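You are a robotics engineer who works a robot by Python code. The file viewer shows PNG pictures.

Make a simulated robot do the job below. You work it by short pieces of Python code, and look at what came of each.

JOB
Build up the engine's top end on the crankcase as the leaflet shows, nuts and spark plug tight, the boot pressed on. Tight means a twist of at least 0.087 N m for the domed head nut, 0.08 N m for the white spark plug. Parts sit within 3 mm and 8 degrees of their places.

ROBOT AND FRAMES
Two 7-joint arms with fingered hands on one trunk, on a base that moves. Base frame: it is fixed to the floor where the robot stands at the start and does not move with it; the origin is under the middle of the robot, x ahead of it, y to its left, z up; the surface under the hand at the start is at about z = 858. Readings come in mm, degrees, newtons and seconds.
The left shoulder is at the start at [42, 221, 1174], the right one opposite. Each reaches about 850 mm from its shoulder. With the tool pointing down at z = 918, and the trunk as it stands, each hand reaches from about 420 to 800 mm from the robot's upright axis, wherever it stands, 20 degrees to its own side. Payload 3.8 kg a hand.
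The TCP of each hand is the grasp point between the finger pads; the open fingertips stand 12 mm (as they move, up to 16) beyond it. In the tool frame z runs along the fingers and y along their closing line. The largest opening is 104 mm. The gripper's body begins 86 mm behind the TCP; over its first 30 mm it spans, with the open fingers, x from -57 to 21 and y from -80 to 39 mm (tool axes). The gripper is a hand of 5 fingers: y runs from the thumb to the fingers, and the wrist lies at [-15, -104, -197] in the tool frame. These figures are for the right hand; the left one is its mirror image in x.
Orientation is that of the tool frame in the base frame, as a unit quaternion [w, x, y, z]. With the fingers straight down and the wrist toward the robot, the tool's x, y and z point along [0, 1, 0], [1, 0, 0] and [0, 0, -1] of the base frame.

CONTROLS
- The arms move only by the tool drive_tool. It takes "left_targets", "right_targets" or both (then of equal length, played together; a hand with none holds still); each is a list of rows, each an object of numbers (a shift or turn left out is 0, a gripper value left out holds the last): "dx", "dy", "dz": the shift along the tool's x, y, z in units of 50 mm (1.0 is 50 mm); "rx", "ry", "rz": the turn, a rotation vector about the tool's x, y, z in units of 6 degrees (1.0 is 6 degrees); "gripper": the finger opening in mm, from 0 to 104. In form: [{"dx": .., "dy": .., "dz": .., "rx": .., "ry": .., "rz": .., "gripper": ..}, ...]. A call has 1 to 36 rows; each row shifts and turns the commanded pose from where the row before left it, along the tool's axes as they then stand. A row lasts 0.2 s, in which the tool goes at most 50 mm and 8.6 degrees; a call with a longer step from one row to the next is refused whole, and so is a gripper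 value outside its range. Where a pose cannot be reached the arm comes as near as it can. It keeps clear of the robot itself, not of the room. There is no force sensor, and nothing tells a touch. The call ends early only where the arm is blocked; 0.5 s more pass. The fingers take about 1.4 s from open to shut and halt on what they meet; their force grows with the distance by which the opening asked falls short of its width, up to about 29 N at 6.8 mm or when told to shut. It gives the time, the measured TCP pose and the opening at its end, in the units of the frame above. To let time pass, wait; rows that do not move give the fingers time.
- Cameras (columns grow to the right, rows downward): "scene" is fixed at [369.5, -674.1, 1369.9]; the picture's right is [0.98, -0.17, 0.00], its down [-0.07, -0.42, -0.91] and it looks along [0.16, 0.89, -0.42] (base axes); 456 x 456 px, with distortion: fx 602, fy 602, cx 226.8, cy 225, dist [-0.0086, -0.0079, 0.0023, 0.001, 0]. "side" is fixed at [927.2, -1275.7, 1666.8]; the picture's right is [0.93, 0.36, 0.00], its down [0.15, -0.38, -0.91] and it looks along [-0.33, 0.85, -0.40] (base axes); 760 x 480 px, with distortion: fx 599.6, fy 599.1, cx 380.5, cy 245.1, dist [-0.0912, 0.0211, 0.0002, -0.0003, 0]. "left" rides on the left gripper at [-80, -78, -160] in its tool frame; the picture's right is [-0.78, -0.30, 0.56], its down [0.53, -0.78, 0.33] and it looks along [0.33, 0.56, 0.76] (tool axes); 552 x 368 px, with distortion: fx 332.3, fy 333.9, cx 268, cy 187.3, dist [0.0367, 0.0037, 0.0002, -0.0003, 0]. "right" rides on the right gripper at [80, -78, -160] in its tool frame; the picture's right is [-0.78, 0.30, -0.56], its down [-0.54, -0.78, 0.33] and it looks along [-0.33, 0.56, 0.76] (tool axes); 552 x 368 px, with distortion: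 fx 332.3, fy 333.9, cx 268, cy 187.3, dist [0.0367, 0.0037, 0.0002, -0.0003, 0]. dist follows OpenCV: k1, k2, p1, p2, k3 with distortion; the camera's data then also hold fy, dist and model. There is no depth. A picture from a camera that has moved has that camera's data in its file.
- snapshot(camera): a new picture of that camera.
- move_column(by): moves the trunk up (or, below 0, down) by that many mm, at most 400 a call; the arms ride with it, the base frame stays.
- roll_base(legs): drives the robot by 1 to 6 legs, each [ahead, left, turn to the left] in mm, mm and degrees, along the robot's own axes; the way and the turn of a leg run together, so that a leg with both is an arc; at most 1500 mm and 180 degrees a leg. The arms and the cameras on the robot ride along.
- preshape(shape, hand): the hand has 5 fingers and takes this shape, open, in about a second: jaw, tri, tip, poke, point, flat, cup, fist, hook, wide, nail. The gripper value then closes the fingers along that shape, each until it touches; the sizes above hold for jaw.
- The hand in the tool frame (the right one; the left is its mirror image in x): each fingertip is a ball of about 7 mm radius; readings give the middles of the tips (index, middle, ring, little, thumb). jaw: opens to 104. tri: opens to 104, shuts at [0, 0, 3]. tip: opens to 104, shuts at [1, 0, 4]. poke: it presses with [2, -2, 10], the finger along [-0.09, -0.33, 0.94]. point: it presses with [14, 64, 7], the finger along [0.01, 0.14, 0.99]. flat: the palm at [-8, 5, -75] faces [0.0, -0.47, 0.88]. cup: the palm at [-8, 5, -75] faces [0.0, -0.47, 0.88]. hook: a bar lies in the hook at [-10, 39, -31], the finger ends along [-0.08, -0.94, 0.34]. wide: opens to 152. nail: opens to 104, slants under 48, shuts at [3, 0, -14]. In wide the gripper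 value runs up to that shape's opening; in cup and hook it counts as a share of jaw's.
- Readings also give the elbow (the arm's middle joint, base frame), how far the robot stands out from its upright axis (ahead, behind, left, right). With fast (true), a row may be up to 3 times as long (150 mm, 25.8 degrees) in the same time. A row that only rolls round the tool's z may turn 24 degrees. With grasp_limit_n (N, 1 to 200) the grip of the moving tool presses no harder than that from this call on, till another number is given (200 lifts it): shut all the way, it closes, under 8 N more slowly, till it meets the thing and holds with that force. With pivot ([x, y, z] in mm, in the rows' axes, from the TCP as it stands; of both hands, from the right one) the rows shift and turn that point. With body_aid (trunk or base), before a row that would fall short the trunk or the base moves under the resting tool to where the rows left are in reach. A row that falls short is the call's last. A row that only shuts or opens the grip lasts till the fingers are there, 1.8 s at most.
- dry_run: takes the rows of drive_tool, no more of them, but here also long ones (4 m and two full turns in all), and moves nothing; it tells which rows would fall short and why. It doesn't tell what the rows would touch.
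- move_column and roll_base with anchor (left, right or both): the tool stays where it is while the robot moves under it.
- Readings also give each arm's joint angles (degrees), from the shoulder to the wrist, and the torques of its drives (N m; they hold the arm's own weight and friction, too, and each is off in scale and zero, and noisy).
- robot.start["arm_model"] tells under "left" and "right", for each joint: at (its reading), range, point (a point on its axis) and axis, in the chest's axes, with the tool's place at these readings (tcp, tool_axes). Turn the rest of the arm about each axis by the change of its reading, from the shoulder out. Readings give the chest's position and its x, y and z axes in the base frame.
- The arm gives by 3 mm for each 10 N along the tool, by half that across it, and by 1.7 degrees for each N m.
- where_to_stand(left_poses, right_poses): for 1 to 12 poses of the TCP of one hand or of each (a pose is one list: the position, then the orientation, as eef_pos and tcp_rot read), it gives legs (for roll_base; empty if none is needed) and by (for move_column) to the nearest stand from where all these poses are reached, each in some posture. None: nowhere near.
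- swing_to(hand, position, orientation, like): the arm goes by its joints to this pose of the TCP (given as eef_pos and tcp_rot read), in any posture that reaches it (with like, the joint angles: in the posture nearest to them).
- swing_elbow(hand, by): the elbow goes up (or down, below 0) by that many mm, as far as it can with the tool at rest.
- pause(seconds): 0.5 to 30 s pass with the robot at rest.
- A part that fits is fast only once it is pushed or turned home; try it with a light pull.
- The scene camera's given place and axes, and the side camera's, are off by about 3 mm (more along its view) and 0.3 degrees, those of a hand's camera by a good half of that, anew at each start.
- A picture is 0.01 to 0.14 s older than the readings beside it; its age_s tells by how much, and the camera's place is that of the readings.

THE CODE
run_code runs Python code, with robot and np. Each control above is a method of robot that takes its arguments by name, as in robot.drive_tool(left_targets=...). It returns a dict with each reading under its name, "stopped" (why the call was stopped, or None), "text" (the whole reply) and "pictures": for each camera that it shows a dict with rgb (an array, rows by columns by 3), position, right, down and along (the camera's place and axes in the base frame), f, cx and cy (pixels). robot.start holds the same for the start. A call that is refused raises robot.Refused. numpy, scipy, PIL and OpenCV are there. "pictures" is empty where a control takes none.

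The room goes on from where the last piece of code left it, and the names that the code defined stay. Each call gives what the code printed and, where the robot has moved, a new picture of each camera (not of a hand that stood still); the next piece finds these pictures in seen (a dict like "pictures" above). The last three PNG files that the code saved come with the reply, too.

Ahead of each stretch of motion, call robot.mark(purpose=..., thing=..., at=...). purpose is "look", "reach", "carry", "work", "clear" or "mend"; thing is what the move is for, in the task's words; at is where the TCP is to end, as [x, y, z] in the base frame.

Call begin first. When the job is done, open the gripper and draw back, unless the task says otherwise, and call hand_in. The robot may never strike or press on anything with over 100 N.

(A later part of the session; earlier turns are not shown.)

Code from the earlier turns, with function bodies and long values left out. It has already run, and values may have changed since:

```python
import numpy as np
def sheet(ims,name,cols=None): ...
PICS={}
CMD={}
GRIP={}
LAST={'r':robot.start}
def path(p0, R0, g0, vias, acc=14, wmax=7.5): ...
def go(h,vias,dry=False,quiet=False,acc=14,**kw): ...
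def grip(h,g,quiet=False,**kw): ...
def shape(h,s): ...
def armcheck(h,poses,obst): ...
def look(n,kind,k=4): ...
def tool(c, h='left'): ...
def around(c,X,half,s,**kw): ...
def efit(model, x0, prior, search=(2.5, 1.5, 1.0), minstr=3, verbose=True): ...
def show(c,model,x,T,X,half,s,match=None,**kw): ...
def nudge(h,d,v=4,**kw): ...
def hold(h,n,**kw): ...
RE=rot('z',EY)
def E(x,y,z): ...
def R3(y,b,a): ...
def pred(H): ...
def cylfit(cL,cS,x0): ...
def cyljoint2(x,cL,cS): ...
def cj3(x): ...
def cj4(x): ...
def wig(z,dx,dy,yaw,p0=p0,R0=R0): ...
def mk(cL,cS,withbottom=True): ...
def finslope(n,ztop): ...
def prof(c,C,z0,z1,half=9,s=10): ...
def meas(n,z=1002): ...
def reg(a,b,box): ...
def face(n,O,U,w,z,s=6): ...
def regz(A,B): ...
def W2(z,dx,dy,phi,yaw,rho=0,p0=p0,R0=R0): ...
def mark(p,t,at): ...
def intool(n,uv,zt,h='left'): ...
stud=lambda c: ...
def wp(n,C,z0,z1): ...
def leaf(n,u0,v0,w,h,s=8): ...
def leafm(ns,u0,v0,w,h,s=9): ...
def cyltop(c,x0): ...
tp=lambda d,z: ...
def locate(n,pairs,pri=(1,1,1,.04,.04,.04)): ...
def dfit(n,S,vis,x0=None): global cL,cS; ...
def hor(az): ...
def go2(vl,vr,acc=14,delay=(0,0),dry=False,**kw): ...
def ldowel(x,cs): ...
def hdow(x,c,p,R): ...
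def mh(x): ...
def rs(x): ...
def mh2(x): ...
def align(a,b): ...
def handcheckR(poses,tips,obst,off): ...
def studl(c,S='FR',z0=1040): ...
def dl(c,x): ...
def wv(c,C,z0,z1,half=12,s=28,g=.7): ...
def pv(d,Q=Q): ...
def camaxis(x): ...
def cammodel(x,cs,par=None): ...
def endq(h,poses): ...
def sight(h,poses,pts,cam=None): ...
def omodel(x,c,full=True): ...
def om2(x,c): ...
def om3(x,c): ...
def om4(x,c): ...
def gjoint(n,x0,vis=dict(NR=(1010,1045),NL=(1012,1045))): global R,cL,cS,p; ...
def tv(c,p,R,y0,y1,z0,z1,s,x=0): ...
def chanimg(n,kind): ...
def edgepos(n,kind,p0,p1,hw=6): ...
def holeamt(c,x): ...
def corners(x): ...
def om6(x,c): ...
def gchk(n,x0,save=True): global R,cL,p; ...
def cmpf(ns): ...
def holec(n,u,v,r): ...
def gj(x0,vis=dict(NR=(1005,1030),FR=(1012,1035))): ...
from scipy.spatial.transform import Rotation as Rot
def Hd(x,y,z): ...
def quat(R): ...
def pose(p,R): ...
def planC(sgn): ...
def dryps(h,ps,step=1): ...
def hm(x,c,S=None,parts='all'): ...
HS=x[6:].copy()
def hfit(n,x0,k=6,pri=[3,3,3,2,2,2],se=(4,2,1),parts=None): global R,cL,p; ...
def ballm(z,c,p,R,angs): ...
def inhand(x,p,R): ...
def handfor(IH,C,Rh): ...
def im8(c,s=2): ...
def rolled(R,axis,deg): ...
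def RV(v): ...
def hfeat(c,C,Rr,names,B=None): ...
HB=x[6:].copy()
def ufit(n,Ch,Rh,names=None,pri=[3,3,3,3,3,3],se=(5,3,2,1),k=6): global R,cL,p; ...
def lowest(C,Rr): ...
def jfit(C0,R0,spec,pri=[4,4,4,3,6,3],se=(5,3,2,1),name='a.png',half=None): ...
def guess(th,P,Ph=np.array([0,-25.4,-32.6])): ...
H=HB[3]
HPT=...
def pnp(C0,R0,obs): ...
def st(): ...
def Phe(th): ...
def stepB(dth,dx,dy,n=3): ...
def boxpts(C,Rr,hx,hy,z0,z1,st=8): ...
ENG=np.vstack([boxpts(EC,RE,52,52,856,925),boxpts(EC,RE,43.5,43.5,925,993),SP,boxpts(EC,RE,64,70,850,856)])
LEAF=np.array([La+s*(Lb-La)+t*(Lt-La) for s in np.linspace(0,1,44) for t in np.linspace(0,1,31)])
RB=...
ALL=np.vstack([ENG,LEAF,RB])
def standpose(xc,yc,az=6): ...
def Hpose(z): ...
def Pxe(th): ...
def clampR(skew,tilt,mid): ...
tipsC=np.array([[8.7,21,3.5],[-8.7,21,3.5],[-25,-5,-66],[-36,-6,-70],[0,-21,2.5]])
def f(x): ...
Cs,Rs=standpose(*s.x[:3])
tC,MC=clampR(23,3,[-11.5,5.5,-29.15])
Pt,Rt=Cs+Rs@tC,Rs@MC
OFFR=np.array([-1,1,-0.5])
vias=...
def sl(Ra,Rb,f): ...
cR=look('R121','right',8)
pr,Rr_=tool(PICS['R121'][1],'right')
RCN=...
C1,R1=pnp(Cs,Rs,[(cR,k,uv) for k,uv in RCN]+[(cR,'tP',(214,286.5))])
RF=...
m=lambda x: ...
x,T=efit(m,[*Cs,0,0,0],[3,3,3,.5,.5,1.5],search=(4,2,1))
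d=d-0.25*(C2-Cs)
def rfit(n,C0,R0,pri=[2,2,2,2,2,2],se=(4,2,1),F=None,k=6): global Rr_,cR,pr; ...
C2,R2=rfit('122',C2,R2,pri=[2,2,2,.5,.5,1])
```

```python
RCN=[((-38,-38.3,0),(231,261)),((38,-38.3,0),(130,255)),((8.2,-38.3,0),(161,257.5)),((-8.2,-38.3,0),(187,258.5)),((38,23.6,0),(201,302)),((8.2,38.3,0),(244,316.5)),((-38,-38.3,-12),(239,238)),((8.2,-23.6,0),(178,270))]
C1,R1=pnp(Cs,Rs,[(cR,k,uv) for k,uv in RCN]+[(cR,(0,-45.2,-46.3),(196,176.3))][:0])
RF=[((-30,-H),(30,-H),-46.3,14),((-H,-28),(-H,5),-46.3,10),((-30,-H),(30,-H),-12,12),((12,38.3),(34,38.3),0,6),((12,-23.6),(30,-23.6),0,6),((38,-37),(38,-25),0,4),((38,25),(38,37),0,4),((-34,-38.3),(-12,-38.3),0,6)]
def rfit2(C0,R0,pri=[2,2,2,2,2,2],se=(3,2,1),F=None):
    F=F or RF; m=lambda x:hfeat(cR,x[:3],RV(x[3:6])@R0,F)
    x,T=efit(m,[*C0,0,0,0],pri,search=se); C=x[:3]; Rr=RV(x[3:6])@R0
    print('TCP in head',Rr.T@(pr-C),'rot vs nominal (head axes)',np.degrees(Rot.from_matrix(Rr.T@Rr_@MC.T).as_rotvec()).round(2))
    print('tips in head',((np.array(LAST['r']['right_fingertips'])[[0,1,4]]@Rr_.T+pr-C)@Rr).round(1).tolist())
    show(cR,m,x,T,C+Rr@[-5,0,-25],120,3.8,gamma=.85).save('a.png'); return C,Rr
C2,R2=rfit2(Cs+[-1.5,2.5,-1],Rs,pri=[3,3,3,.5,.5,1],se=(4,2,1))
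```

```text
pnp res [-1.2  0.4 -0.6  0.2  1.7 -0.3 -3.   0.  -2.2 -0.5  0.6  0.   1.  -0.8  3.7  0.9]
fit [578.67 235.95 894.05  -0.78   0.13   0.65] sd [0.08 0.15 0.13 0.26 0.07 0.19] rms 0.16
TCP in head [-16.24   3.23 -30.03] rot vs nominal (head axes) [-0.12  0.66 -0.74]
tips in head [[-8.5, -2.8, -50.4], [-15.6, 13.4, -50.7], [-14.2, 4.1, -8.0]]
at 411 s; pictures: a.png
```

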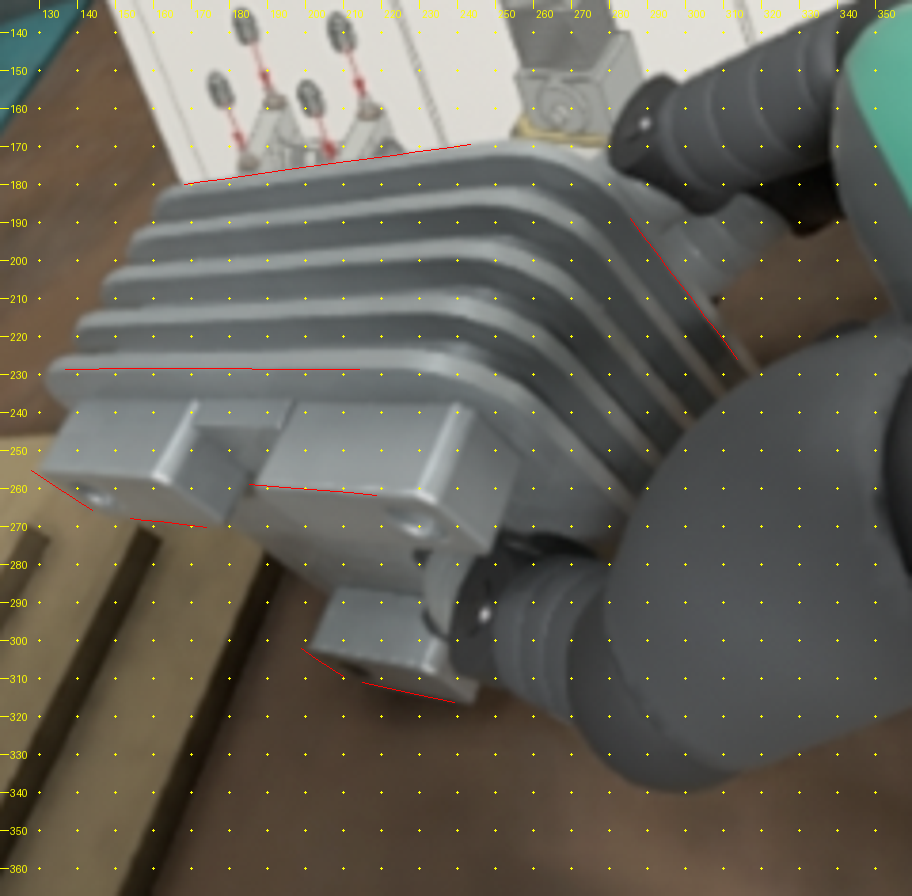

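```python
mark('carry','head',E(0,0,1075)+RE@tC)
IHR=(Rr_.T@(C2-pr),Rr_.T@R2)
nudge('right',[0,0,12],v=3.5,acc=2)
cR=look('R123','right',6); pr,Rr_=tool(PICS['R123'][1],'right')
C2,R2=rfit2(pr+Rr_@IHR[0],Rr_@IHR[1],pri=[2,2,2,3,3,3],se=(4,2,1)); print(lowest(C2,R2))
```

```text
right t 413.2 cmd [609.85 221.55 903.21] read-cmd [-1.65  3.65 -0.21] rot [-0.04  0.25  0.17] ypr [ 8.14  0.25 66.99] w 23.0 stop None
   q [57.5, 17.1, -63.1, 66.7, -80.9, 22.2, -155.5] tq [18.96, -4.82, 7.57, 5.68, 1.16, -1.55, 0.08] chest [2.2, 107.1, 1181.0]
   tips [[8.1, 20.7, 4.1], [-10.3, 21.2, 4.2], [-25.1, -3.6, -66.5], [-37.7, -5.4, -70.9], [-0.4, -21.8, 2.5]]
fit [575.86 234.84 904.    -6.12  -0.11  -2.9 ] sd [0.11 0.21 0.19 0.32 0.13 0.25] rms 0.26
TCP in head [-13.63   3.43 -31.67] rot vs nominal (head axes) [-0.59 -2.27 -6.82]
tips in head [[-5.6, -3.6, -51.6], [-10.5, 14.1, -52.9], [-13.3, 4.9, -9.8]]
[[619.9 271.3 853.8]
 [585.6 269.7 854.2]
 [573.8 268.  861.5]
 [623.7 192.  863.3]]
at 413 s; pictures: scene, right, side, a.png
```

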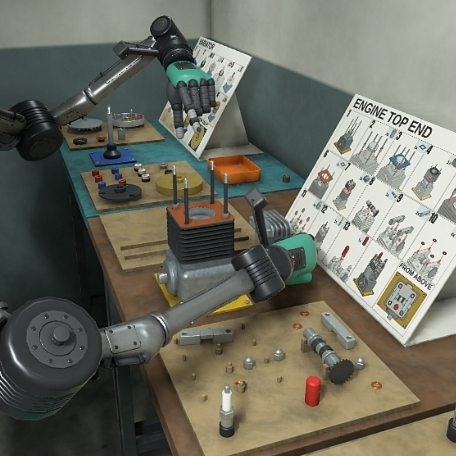

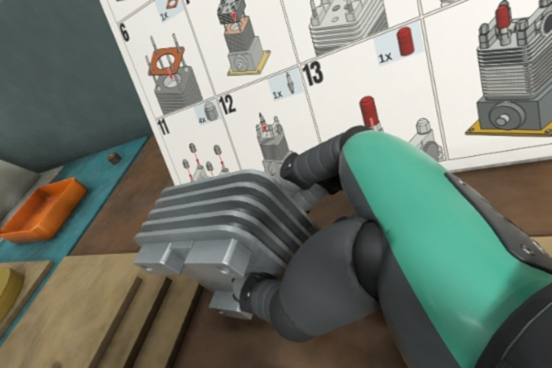

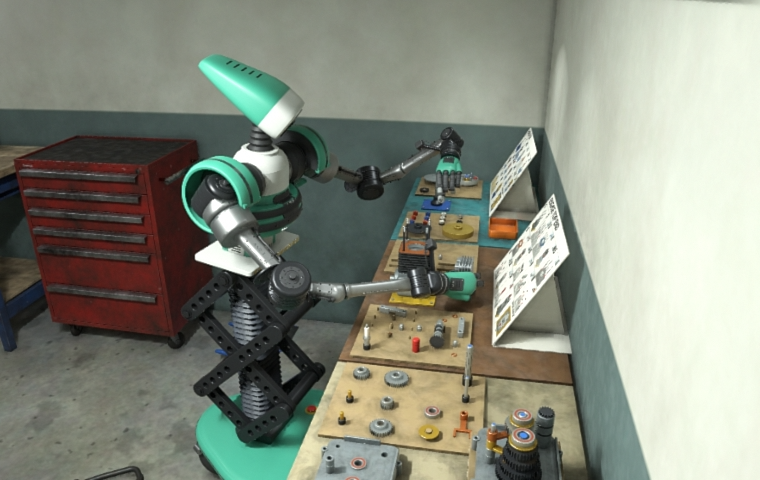

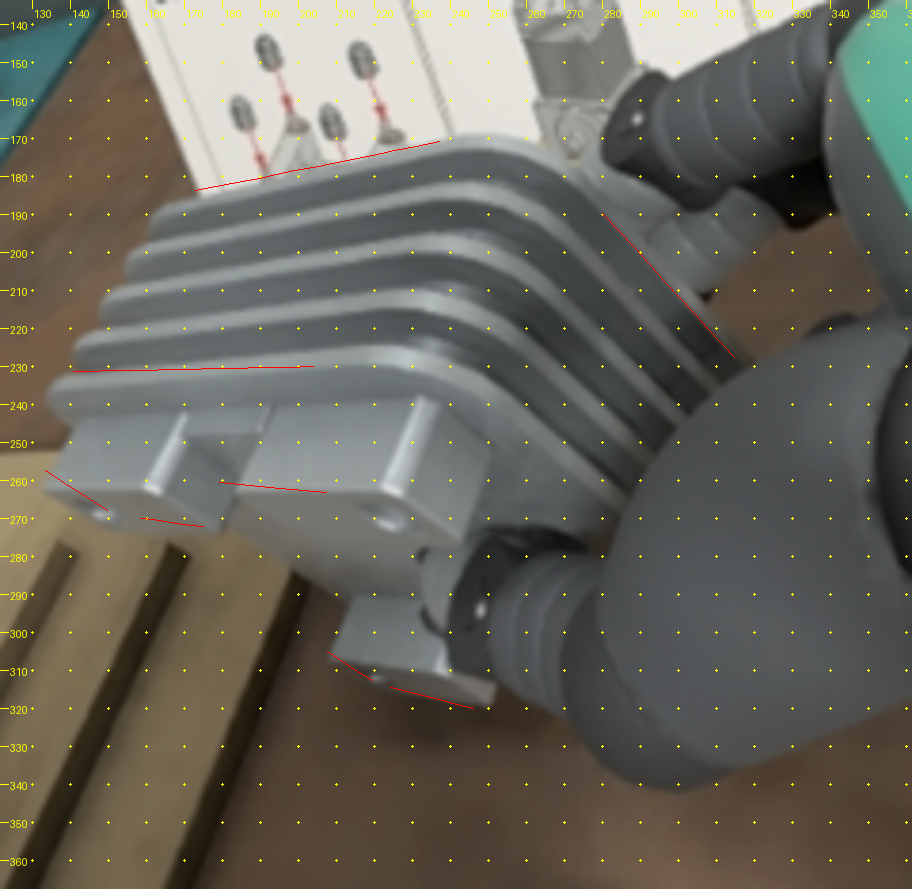

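```python
RCN=[((-38,-38.3,0),(225,262.5)),((38,-38.3,0),(133,263)),((8.2,-38.3,0),(161,262.5)),((-8.2,-38.3,0),(184,263)),((38,23.6,0),(208,306)),((8.2,38.3,0),(251,319.5)),((-38,-38.3,-12),(232,239)),((8.2,-23.6,0),(179,274))]
C2,R2=rfit2(C2+R2@[0,0,1.2],RV([1.5,0,1.5])@R2,pri=[2,2,2,3,3,3],se=(3,2,1)); print(lowest(C2,R2))
IHR=(Rr_.T@(C2-pr),Rr_.T@R2)
HPTS=np.vstack([boxpts([0,0],np.eye(3),44,44,-46.3,-12,9),boxpts([0,0],np.eye(3),38,38,-1,0,9),[[58,0,-29],[58,11,-29],[58,-11,-29],[58,0,-18],[58,0,-40]]])
from scipy.spatial import cKDTree
TAB=np.array([[x_,y_,851.] for x_ in range(540,720,6) for y_ in range(100,310,6)]+[[x_,y_,858.] for x_ in range(400,690,8) for y_ in range(-160,112,8)])
def headcheck(ps,O,IH,off=OFFR):
    t=cKDTree(O); best=(1e9,)
    for j,(p_,R_,_) in enumerate(ps):
        P=(HPTS@IH[1].T+IH[0])@R_.T+p_+off; d,i=t.query(P); k=d.argmin()
        if d[k]<best[0]: best=(round(float(d[k]),1),j,O[i[k]].round())
    return best
def handR(C,Rh,IH=None):
    IH=IH or IHR; Rt=Rh@IH[1].T; return C-Rt@IH[0]-OFFR,Rt
pm,Rm=handR(np.array([603,218,985.]),R3(72,0,0)); print(pm,Rm[:,2])
pc0,Rc0=CMD['right']
vias=[dict(p=pc0+(pm-pc0)*[.3,.3,.42],R=sl(Rc0,Rm,.3),v=7,w=5),dict(p=pm,R=Rm,v=7,w=6)]
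ps=path(*CMD['right'],10,vias,acc=3); print(len(ps))
print([handcheckR(ps,tipsC,O,OFFR) for O in (ENG,LEAF,RB,TAB)]); print([headcheck(ps,O,IHR) for O in (ENG,LEAF,RB,TAB)]); armcheck('right',ps,ALL); print(dryps('right',ps))
```

```text
fit [577.23 236.85 899.53  -0.4   -0.42   1.49] sd [0.08 0.16 0.14 0.27 0.07 0.19] rms 0.36
TCP in head [-17.59  -0.66 -29.3 ] rot vs nominal (head axes) [ 0.05  0.71 -5.78]
tips in head [[-10.5, -7.3, -49.7], [-15.8, 10.3, -50.5], [-16.2, 0.5, -7.4]]
[[619.6 276.5 850.3]
 [585.5 273.1 850.5]
 [573.7 270.6 857.6]
 [627.5 197.3 858.4]]
[599.19 200.07 956.2 ] [0.01 1.   0.04]
19
[(np.float64(7.8), 18, 9, array([535., 139., 925.])), (np.float64(54.1), 0, 3, array([715., 207., 877.])), (np.float64(59.6), 0, 18, array([637.,  51., 874.])), (np.float64(16.0), 0, 9, array([630., 172., 851.]))]
[(25.4, 17, array([527., 183., 925.])), (65.2, 0, array([683., 292., 851.])), (128.1, 18, array([650.,  54., 874.])), (2.7, 0, array([618., 280., 851.]))]
{'fore': 55, 'wrist': 30, 'cam': 43, 'upper': 139} q [ 73.  19. -71.  61. -66.  57. -67.] e 0.0
every row is in reach
right fingertips at the last pose, as now bent (base frame): [[608.0, 208.0, 935.0], [590.0, 208.0, 935.0], [574.0, 137.0, 957.0], [562.0, 133.0, 958.0], [598.0, 205.0, 978.0]]
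at 413 s; pictures: scene, side, a.png
```

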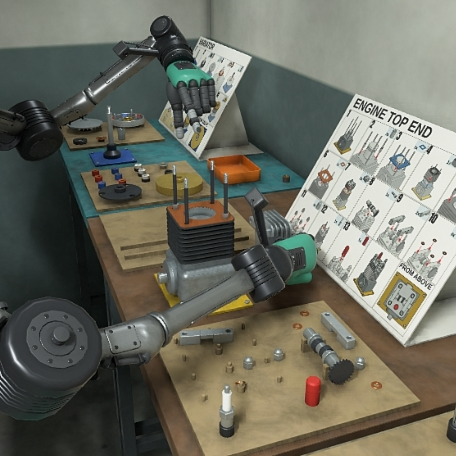

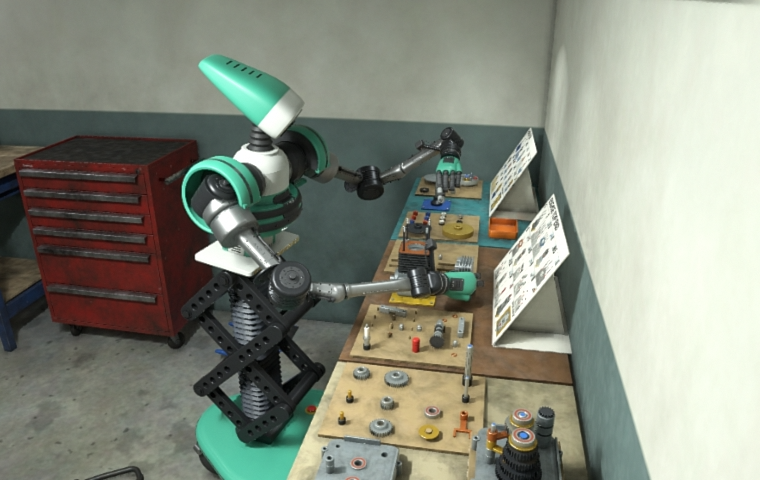

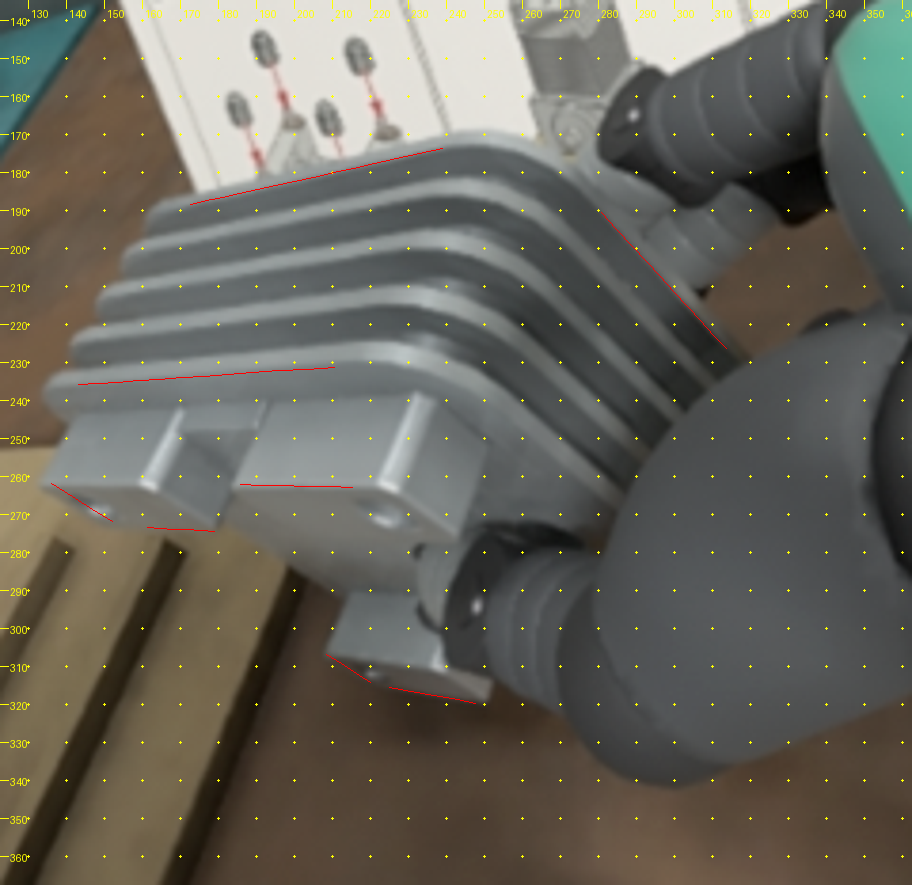

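```python
import inspect
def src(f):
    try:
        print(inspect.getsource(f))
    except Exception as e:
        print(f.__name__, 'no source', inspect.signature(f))
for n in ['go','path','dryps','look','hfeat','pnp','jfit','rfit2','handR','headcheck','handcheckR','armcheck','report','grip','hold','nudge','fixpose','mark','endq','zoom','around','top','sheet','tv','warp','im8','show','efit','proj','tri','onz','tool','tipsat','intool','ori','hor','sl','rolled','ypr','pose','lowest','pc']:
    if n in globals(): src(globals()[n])
print(CMD); print(GRIP); print(IHR); print(vias)
```

```text
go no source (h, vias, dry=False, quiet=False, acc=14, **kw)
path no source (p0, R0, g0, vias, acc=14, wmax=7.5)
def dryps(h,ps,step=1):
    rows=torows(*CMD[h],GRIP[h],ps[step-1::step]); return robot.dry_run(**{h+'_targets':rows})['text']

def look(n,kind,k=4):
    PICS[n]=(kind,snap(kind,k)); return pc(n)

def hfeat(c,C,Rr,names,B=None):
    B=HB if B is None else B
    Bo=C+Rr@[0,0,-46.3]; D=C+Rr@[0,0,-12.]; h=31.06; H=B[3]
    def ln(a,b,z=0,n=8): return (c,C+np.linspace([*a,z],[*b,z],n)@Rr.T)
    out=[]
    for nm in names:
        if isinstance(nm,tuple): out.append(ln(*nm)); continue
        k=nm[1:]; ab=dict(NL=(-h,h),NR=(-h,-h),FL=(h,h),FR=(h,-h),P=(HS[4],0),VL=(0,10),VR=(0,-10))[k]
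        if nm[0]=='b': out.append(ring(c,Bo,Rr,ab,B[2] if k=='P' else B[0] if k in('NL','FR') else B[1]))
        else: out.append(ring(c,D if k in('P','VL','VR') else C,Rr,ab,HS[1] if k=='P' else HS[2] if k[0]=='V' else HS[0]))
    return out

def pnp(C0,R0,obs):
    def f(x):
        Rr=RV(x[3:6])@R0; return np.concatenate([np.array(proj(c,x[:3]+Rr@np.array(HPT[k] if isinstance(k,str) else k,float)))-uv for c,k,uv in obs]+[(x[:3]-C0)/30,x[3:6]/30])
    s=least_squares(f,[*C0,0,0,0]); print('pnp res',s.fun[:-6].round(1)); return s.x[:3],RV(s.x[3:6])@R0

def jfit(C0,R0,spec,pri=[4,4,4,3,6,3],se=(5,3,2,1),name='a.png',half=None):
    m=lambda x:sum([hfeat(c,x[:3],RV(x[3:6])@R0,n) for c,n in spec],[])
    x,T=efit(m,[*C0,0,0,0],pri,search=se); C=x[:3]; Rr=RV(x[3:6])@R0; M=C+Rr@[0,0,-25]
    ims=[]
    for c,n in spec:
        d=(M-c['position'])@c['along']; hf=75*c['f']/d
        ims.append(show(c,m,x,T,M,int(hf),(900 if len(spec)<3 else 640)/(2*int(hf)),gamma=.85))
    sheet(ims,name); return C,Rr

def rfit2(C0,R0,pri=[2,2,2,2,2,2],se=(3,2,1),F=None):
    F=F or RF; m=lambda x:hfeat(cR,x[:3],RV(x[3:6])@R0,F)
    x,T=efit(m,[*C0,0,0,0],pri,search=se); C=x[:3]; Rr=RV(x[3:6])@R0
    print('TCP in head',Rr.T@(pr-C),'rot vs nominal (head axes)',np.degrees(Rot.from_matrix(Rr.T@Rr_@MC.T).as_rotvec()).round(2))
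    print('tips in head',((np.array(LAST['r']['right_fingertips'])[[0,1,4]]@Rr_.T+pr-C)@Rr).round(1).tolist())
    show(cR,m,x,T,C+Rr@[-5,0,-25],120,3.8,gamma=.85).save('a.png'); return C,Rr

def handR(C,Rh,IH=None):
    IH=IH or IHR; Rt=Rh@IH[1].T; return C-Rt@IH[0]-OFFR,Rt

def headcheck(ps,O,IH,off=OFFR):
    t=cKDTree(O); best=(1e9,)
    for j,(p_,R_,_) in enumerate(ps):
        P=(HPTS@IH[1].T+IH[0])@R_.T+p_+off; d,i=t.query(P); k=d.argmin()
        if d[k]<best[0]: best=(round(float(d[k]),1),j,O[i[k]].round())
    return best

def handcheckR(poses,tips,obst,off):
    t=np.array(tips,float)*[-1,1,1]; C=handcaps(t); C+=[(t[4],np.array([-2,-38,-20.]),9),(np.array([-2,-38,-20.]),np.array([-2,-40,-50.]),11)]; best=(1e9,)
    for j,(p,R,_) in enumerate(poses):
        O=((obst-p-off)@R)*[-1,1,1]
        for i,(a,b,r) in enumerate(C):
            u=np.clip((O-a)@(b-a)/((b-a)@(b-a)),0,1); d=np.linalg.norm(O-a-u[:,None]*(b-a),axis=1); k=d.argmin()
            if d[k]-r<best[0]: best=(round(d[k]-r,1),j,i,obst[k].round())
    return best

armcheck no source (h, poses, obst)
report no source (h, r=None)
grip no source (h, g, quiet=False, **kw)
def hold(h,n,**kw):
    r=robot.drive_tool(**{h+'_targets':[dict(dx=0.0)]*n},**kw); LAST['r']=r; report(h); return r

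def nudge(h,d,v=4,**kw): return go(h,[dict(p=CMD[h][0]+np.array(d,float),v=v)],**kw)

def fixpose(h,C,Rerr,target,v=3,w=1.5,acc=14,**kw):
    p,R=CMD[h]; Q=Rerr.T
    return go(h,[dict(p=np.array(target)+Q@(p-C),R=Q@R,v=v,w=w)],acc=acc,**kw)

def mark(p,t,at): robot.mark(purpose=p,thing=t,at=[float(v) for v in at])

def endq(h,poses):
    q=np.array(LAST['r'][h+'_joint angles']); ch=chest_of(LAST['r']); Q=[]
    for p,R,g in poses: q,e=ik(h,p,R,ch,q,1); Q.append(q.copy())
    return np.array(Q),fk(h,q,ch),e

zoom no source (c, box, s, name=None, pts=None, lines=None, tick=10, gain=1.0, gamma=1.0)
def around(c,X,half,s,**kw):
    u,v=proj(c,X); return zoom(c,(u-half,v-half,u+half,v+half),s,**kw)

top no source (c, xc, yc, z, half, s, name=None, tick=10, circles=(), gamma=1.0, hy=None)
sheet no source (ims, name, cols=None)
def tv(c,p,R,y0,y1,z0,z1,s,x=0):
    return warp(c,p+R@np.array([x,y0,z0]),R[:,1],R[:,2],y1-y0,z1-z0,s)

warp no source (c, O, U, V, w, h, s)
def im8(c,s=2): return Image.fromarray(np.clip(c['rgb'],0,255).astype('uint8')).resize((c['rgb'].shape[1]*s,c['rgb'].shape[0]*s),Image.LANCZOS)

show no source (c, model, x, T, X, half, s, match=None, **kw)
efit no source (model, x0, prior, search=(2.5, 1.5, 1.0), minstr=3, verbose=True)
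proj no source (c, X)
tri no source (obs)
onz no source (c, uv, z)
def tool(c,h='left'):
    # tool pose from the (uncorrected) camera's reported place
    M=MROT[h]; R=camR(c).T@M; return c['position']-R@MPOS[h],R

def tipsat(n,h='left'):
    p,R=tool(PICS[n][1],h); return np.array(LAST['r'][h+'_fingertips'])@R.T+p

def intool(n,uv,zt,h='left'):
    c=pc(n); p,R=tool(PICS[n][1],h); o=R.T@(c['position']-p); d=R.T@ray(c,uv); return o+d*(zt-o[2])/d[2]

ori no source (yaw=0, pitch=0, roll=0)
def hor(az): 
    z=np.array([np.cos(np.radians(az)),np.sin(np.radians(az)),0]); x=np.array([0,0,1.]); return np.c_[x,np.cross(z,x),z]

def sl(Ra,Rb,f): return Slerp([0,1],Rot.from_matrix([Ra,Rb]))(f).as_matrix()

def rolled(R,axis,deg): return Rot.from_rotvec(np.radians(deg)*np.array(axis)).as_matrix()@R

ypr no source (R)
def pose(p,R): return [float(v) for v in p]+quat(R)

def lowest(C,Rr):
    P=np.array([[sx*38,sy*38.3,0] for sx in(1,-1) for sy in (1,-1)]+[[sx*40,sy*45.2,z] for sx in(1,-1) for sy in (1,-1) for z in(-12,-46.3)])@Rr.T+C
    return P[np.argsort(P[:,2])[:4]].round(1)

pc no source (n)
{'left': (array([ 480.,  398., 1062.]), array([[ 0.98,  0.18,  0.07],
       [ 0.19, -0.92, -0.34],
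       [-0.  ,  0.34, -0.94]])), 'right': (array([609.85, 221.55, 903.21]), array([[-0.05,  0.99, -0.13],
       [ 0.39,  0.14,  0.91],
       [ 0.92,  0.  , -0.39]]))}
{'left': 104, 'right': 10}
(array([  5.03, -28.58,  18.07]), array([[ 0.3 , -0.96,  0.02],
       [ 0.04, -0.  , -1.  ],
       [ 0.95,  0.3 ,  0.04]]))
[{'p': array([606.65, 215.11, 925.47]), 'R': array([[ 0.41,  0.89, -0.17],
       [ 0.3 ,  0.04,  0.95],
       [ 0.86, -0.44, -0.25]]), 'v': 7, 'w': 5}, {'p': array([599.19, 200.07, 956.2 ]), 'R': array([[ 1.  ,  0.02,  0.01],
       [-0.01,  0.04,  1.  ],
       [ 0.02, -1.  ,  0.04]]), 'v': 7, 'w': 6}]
at 413 s; pictures: none, as the robot has not moved
```

```python
cR=look('R124','right'); cL=look('L124','left'); cS=look('S124','scene'); cD=look('D124','side')
sheet([im8(cR,2),im8(cL,2)],'a.png',1)
sheet([around(cS,[570,200,930],110,4),around(cD,[570,200,930],80,5.5)],'b.png')
r=LAST['r']; print({k:r[k] for k in r if k.startswith('right')})
print(C2,R2,tC,MC,HPT,RF,HS,HB)
```

```text
{'right_eef_pos': [608.2, 225.2, 903.0], 'right_tcp_rot': [-0.418, 0.547, 0.629, 0.36], 'right_gripper_width': 23.0, 'right_shape': 'tri', 'right_fingertips': [[8.1, 20.7, 4.1], [-10.3, 21.2, 4.2], [-25.1, -3.6, -66.5], [-37.7, -5.4, -70.9], [-0.4, -21.8, 2.5]], 'right_joint angles': [57.5, 17.1, -63.1, 66.7, -80.9, 22.2, -155.5], 'right_joint torques': [18.96, -4.82, 7.57, 5.68, 1.16, -1.55, 0.08], 'right_elbow': [273.3, -177.5, 1004.8], "right joints allow a turn about the tool's z of": [0.0, 0.0]}
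[577.23 236.85 899.53] [[-0.1   0.01 -1.  ]
 [ 0.99 -0.1  -0.1 ]
 [-0.1  -0.99  0.  ]] [-14.26   4.33 -29.29] [[ 0.39  0.05  0.92]
 [-0.92  0.    0.39]
 [ 0.02 -1.    0.05]] {'bNL': (-31.06, 31.06, -46.3), 'bNR': (-31.06, -31.06, -46.3), 'bFL': (31.06, 31.06, -46.3), 'bFR': (31.06, -31.06, -46.3), 'bP': (-27.9, 0, -46.3), 'tNL': (-31.06, 31.06, 0), 'tNR': (-31.06, -31.06, 0), 'tFL': (31.06, 31.06, 0), 'tFR': (31.06, -31.06, 0), 'tP': (-27.9, 0, -12), 'tVL': (0, 10, -12), 'tVR': (0, -10, -12)} [((-30, np.float64(-45.23643584567147)), (30, np.float64(-45.23643584567147)), -46.3, 14), ((np.float64(-45.23643584567147), -28), (np.float64(-45.23643584567147), 5), -46.3, 10), ((-30, np.float64(-45.23643584567147)), (30, np.float64(-45.23643584567147)), -12, 12), ((12, 38.3), (34, 38.3), 0, 6), ((12, -23.6), (30, -23.6), 0, 6), ((38, -37), (38, -25), 0, 4), ((38, 25), (38, 37), 0, 4), ((-34, -38.3), (-12, -38.3), 0, 6)] [  3.45   4.81   5.87  12.01 -27.91  10.02  38.    23.19  38.36   8.41  45.09] [ 5.27  3.37  4.78 45.24]
at 413 s; pictures: a.png, b.png
```

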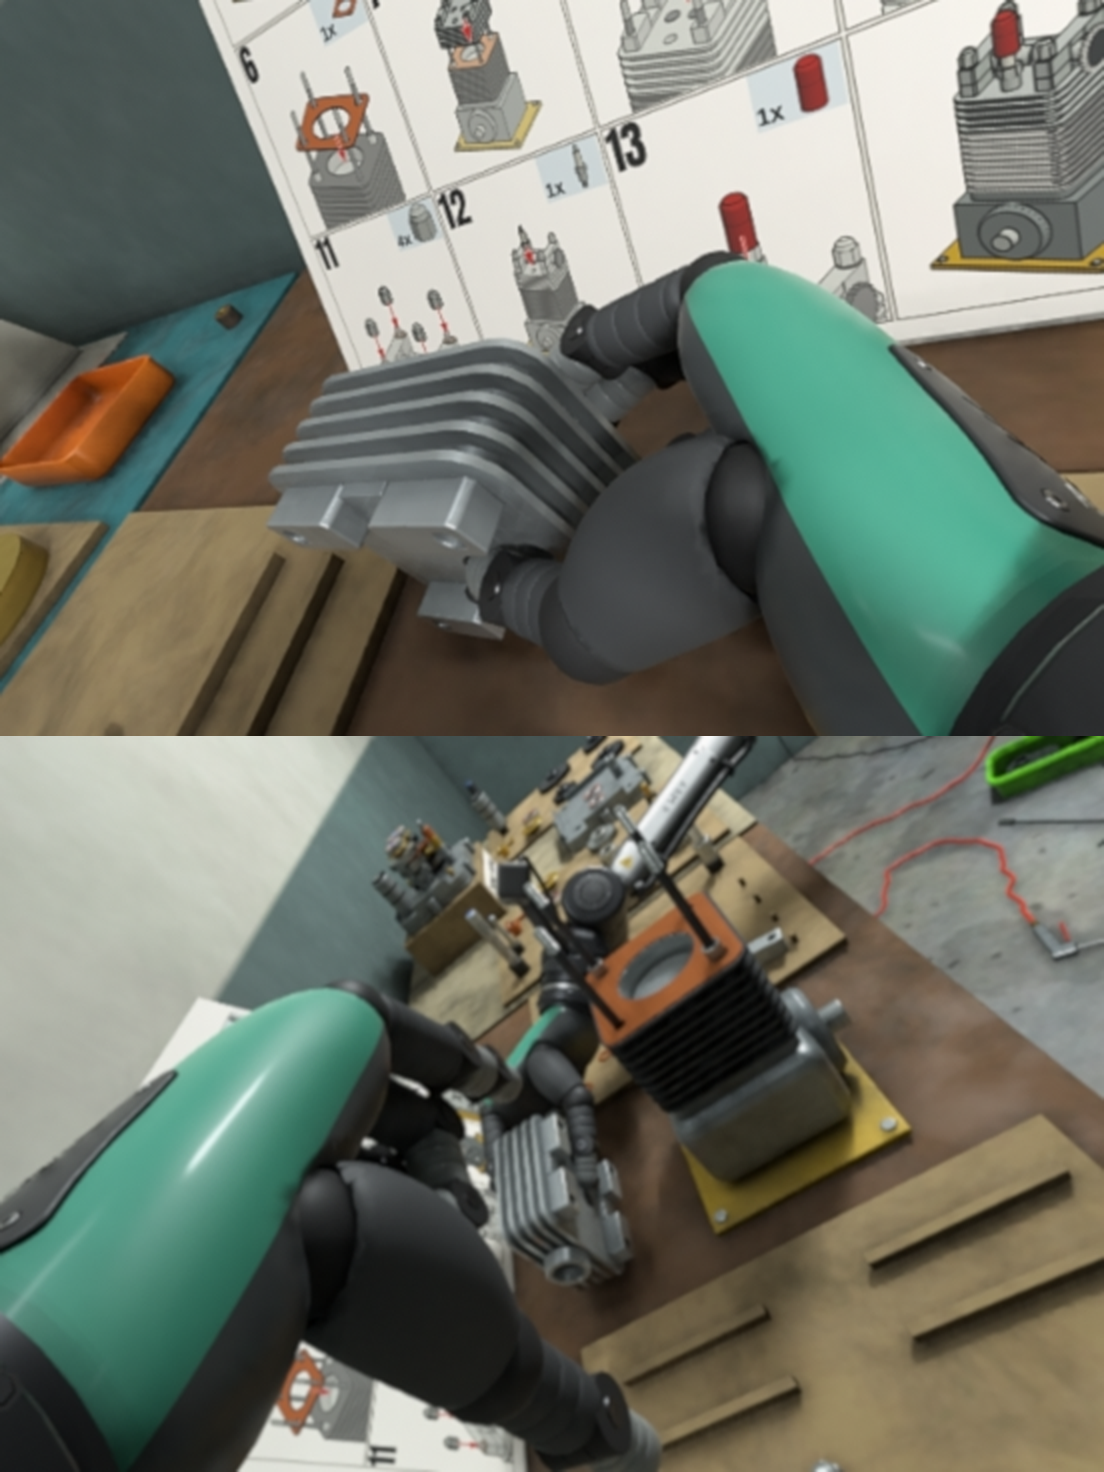

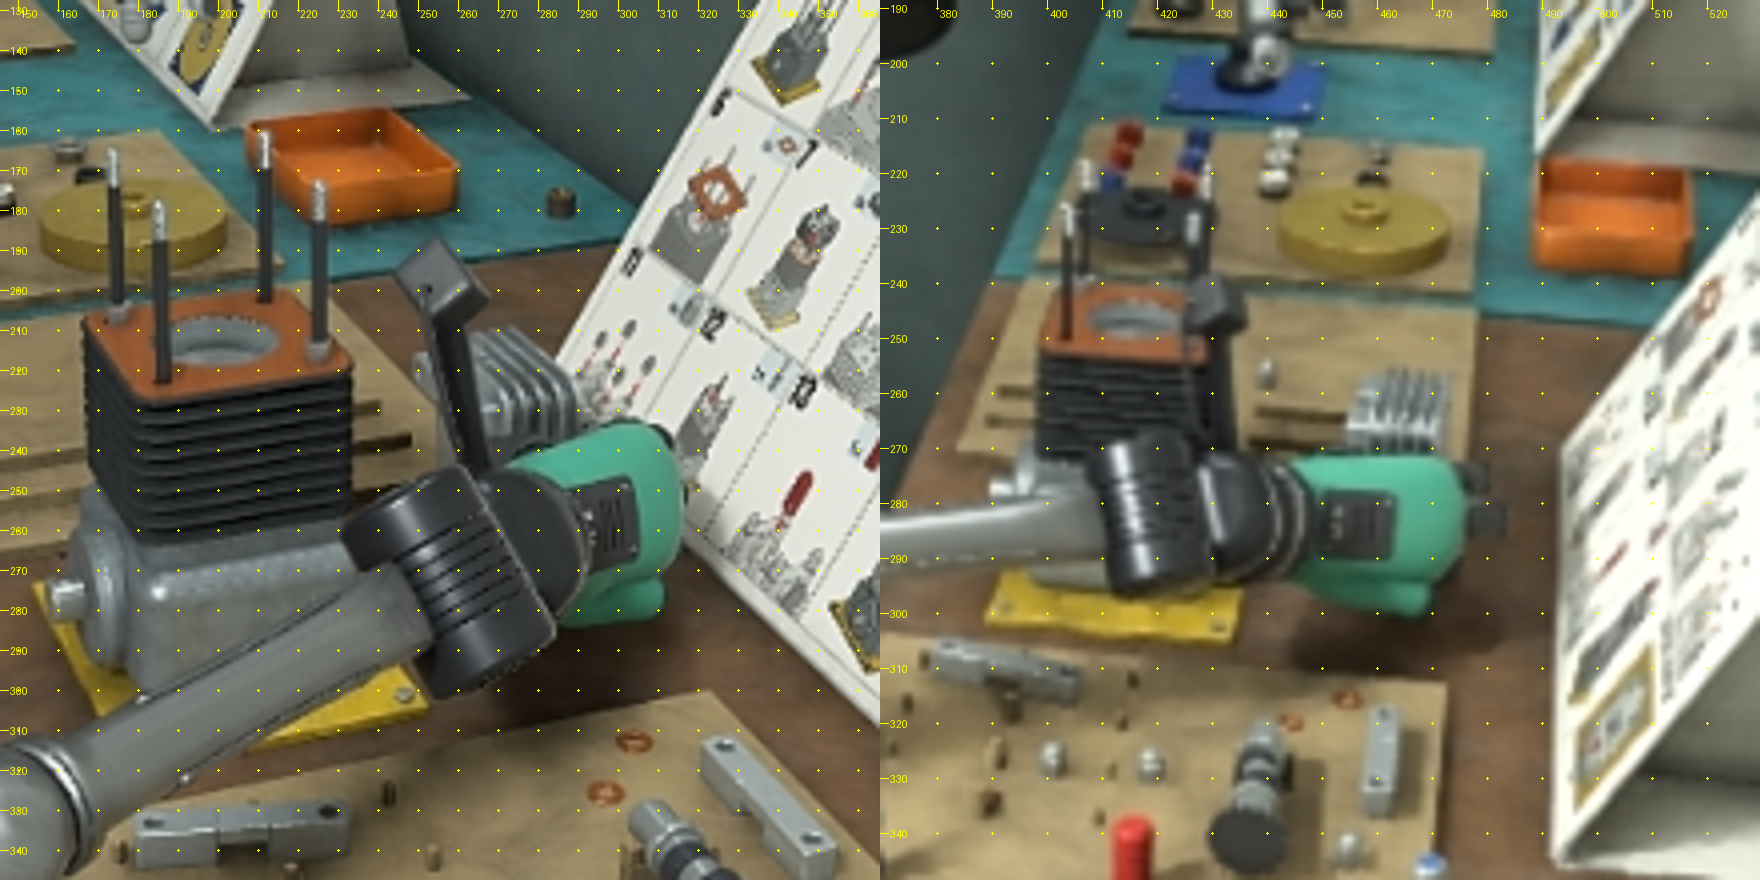

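```python
p0,R0=CMD['right']
def plan(Cs,Rs):
    return [dict(p=handR(C,Rh)[0],R=handR(C,Rh)[1]) for C,Rh in zip(Cs,Rs)]
Rh0=R0@IHR[1]; C0=p0+OFFR+R0@IHR[0]; print(C0,Rh0)
RhT=R3([0,0,1],72) if False else RV([0,0,72])
print(RhT)
for cx in (603,615,625):
    pT,RT=handR(np.array([cx,220,990.]),RhT)
    v2=[dict(p=p0+[4,0,10],R=R0,v=5,w=5),dict(p=(p0+[4,0,10])*0.55+pT*0.45+[2,0,3],R=sl(R0,RT,0.35),v=7,w=5),dict(p=pT,R=RT,v=7,w=6)]
    ps=path(p0,R0,10,v2,acc=3)
    print(cx,pT,len(ps),handcheckR(ps,tipsC,ENG,OFFR),headcheck(ps,ENG,IHR),headcheck(ps,LEAF,IHR),handcheckR(ps,tipsC,LEAF,OFFR),armcheck('right',ps,ENG))
print(dryps('right',ps))
print(np.array(tipsC).round(1))
```

```text
[577.97 237.   900.28] [[-0.1   0.01 -1.  ]
 [ 0.99 -0.1  -0.1 ]
 [-0.1  -0.99 -0.  ]]
[[ 0.31 -0.95  0.  ]
 [ 0.95  0.31  0.  ]
 [ 0.    0.    1.  ]]
{'fore': 78, 'wrist': 30, 'cam': 41, 'upper': 286} q [ 74.  19. -71.  61. -66.  58. -66.] e 0.0
603 [599.19 202.07 961.2 ] 21 (np.float64(10.4), 19, 9, array([535., 139., 925.])) (28.0, 18, array([525., 190., 925.])) (61.8, 1, array([683., 292., 851.])) (np.float64(54.3), 0, 3, array([715., 207., 877.])) None
{'fore': 78, 'wrist': 30, 'cam': 41, 'upper': 277} q [ 74.  16. -70.  56. -65.  59. -68.] e 0.0
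615 [611.19 202.07 961.2 ] 21 (np.float64(20.0), 20, 9, array([535., 139., 925.])) (37.8, 13, array([527., 183., 925.])) (61.8, 1, array([683., 292., 851.])) (np.float64(54.3), 0, 3, array([715., 207., 877.])) None
{'fore': 78, 'wrist': 30, 'cam': 41, 'upper': 266} q [ 75.  14. -70.  51. -65.  61. -71.] e 0.0
625 [621.19 202.07 961.2 ] 21 (np.float64(28.9), 20, 9, array([535., 139., 925.])) (44.2, 13, array([527., 183., 925.])) (56.9, 20, array([726., 260., 911.])) (np.float64(54.3), 0, 3, array([715., 207., 877.])) None
every row is in reach
right fingertips at the last pose, as now bent (base frame): [[629.0, 210.0, 940.0], [611.0, 210.0, 940.0], [595.0, 139.0, 962.0], [583.0, 134.0, 962.0], [620.0, 207.0, 983.0]]
[[  8.7  21.    3.5]
 [ -8.7  21.    3.5]
 [-25.   -5.  -66. ]
 [-36.   -6.  -70. ]
 [  0.  -21.    2.5]]
at 413 s; pictures: scene, side
```

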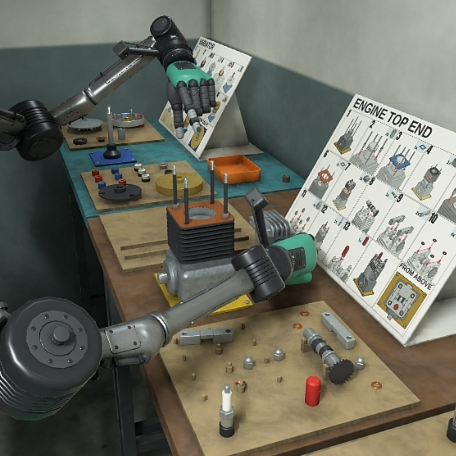

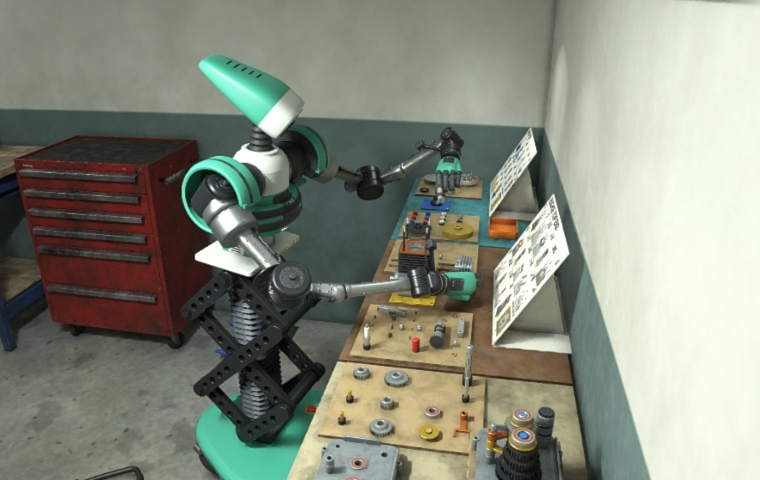

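```python
pT,RT=handR(np.array([615,220,990.]),RhT)
v2=[dict(p=p0*0.62+pT*0.38+[2,0,3],R=sl(R0,RT,0.33),v=7,w=6),dict(p=pT,R=RT,v=7,w=6)]
ps=path(p0,R0,10,v2,acc=3)
for p_,R_,_ in ps:
    C=p_+OFFR+R_@IHR[0]; Rh=R_@IHR[1]; print(p_.round(),C.round(),round(np.degrees(np.arccos(Rh[2,2]))),lowest(C,Rh)[0], handcheckR([(p_,R_,10)],tipsC,TAB,OFFR)[0])
print(handcheckR(ps,tipsC,ENG,OFFR),headcheck(ps,ENG,IHR)); armcheck('right',ps,np.r_[ENG,RB])
```

```text
[610. 221. 905.] [578. 237. 903.] 88 [619.4 276.3 853. ] 16.1
[610. 220. 909.] [579. 236. 909.] 84 [616.9 275.7 856.6] 17.8
[611. 219. 913.] [580. 236. 917.] 78 [613.8 275.  861.6] 20.4
[611. 217. 918.] [581. 235. 925.] 73 [610.7 274.3 866.9] 23.3
[612. 216. 922.] [583. 234. 932.] 67 [607.6 273.8 872.2] 26.5
[612. 215. 926.] [585. 233. 939.] 62 [604.  193.4 877.4] 29.6
[612. 213. 930.] [587. 232. 946.] 56 [599.  193.1 881.7] 31.1
[612. 212. 934.] [589. 232. 952.] 51 [593.9 193.  886.3] 32.7
[612. 211. 937.] [591. 231. 957.] 45 [588.9 193.1 891. ] 34.8
[612. 210. 940.] [594. 230. 962.] 40 [584.1 193.3 896.1] 37.5
[612. 209. 943.] [597. 229. 967.] 34 [579.6 193.5 901.7] 40.6
[612. 208. 946.] [599. 227. 972.] 28 [575.3 193.8 907.7] 41.5
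[612. 207. 949.] [602. 226. 976.] 23 [571.4 194.2 914.1] 42.3
[612. 205. 952.] [605. 225. 980.] 17 [567.8 194.6 920.9] 43.7
[611. 204. 955.] [608. 223. 983.] 12 [564.7 195.  928. ] 45.6
[611. 203. 958.] [612. 222. 987.] 6 [562.  195.5 935.4] 48.0
[611. 202. 960.] [614. 221. 989.] 2 [560.3 195.8 941.1] 50.1
[611. 202. 961.] [615. 220. 990.] 0 [670.3 244.1 943.7] 51.2
(np.float64(20.0), 17, 9, array([535., 139., 925.])) (35.5, 10, array([527., 183., 925.]))
{'fore': 55, 'wrist': 30, 'cam': 44, 'upper': 139} q [ 74.  16. -70.  56. -65.  59. -69.] e 0.0
at 413 s; pictures: none, as the robot has not moved
```

```python
mark('carry','cylinder head',pT)
r=go('right',v2,acc=3)
cR=look('R125','right'); cL=look('L125','left'); cS=look('S125','scene')
sheet([im8(cR,2),im8(cL,2)],'a.png',1)
around(cS,[600,200,970],100,4).save('b.png')
```

```text
right t 417.3 cmd [611.19 202.07 961.2 ] read-cmd [-1.09  3.83 -0.2 ] rot [0.08 0.16 0.06] ypr [ 71.2   87.69 161.93] w 23.3 stop None
   q [74.7, 16.2, -71.2, 56.3, -64.6, 58.5, -68.4] tq [19.79, -2.29, 7.75, 3.54, 1.69, -1.1, -0.28] chest [2.3, 107.1, 1181.2]
   tips [[7.1, 23.4, 4.9], [-9.1, 20.0, 3.5], [-25.1, -3.6, -66.5], [-37.7, -5.4, -70.9], [4.5, -21.1, 2.6]]
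at 417 s; pictures: scene, right, side, a.png, b.png
```

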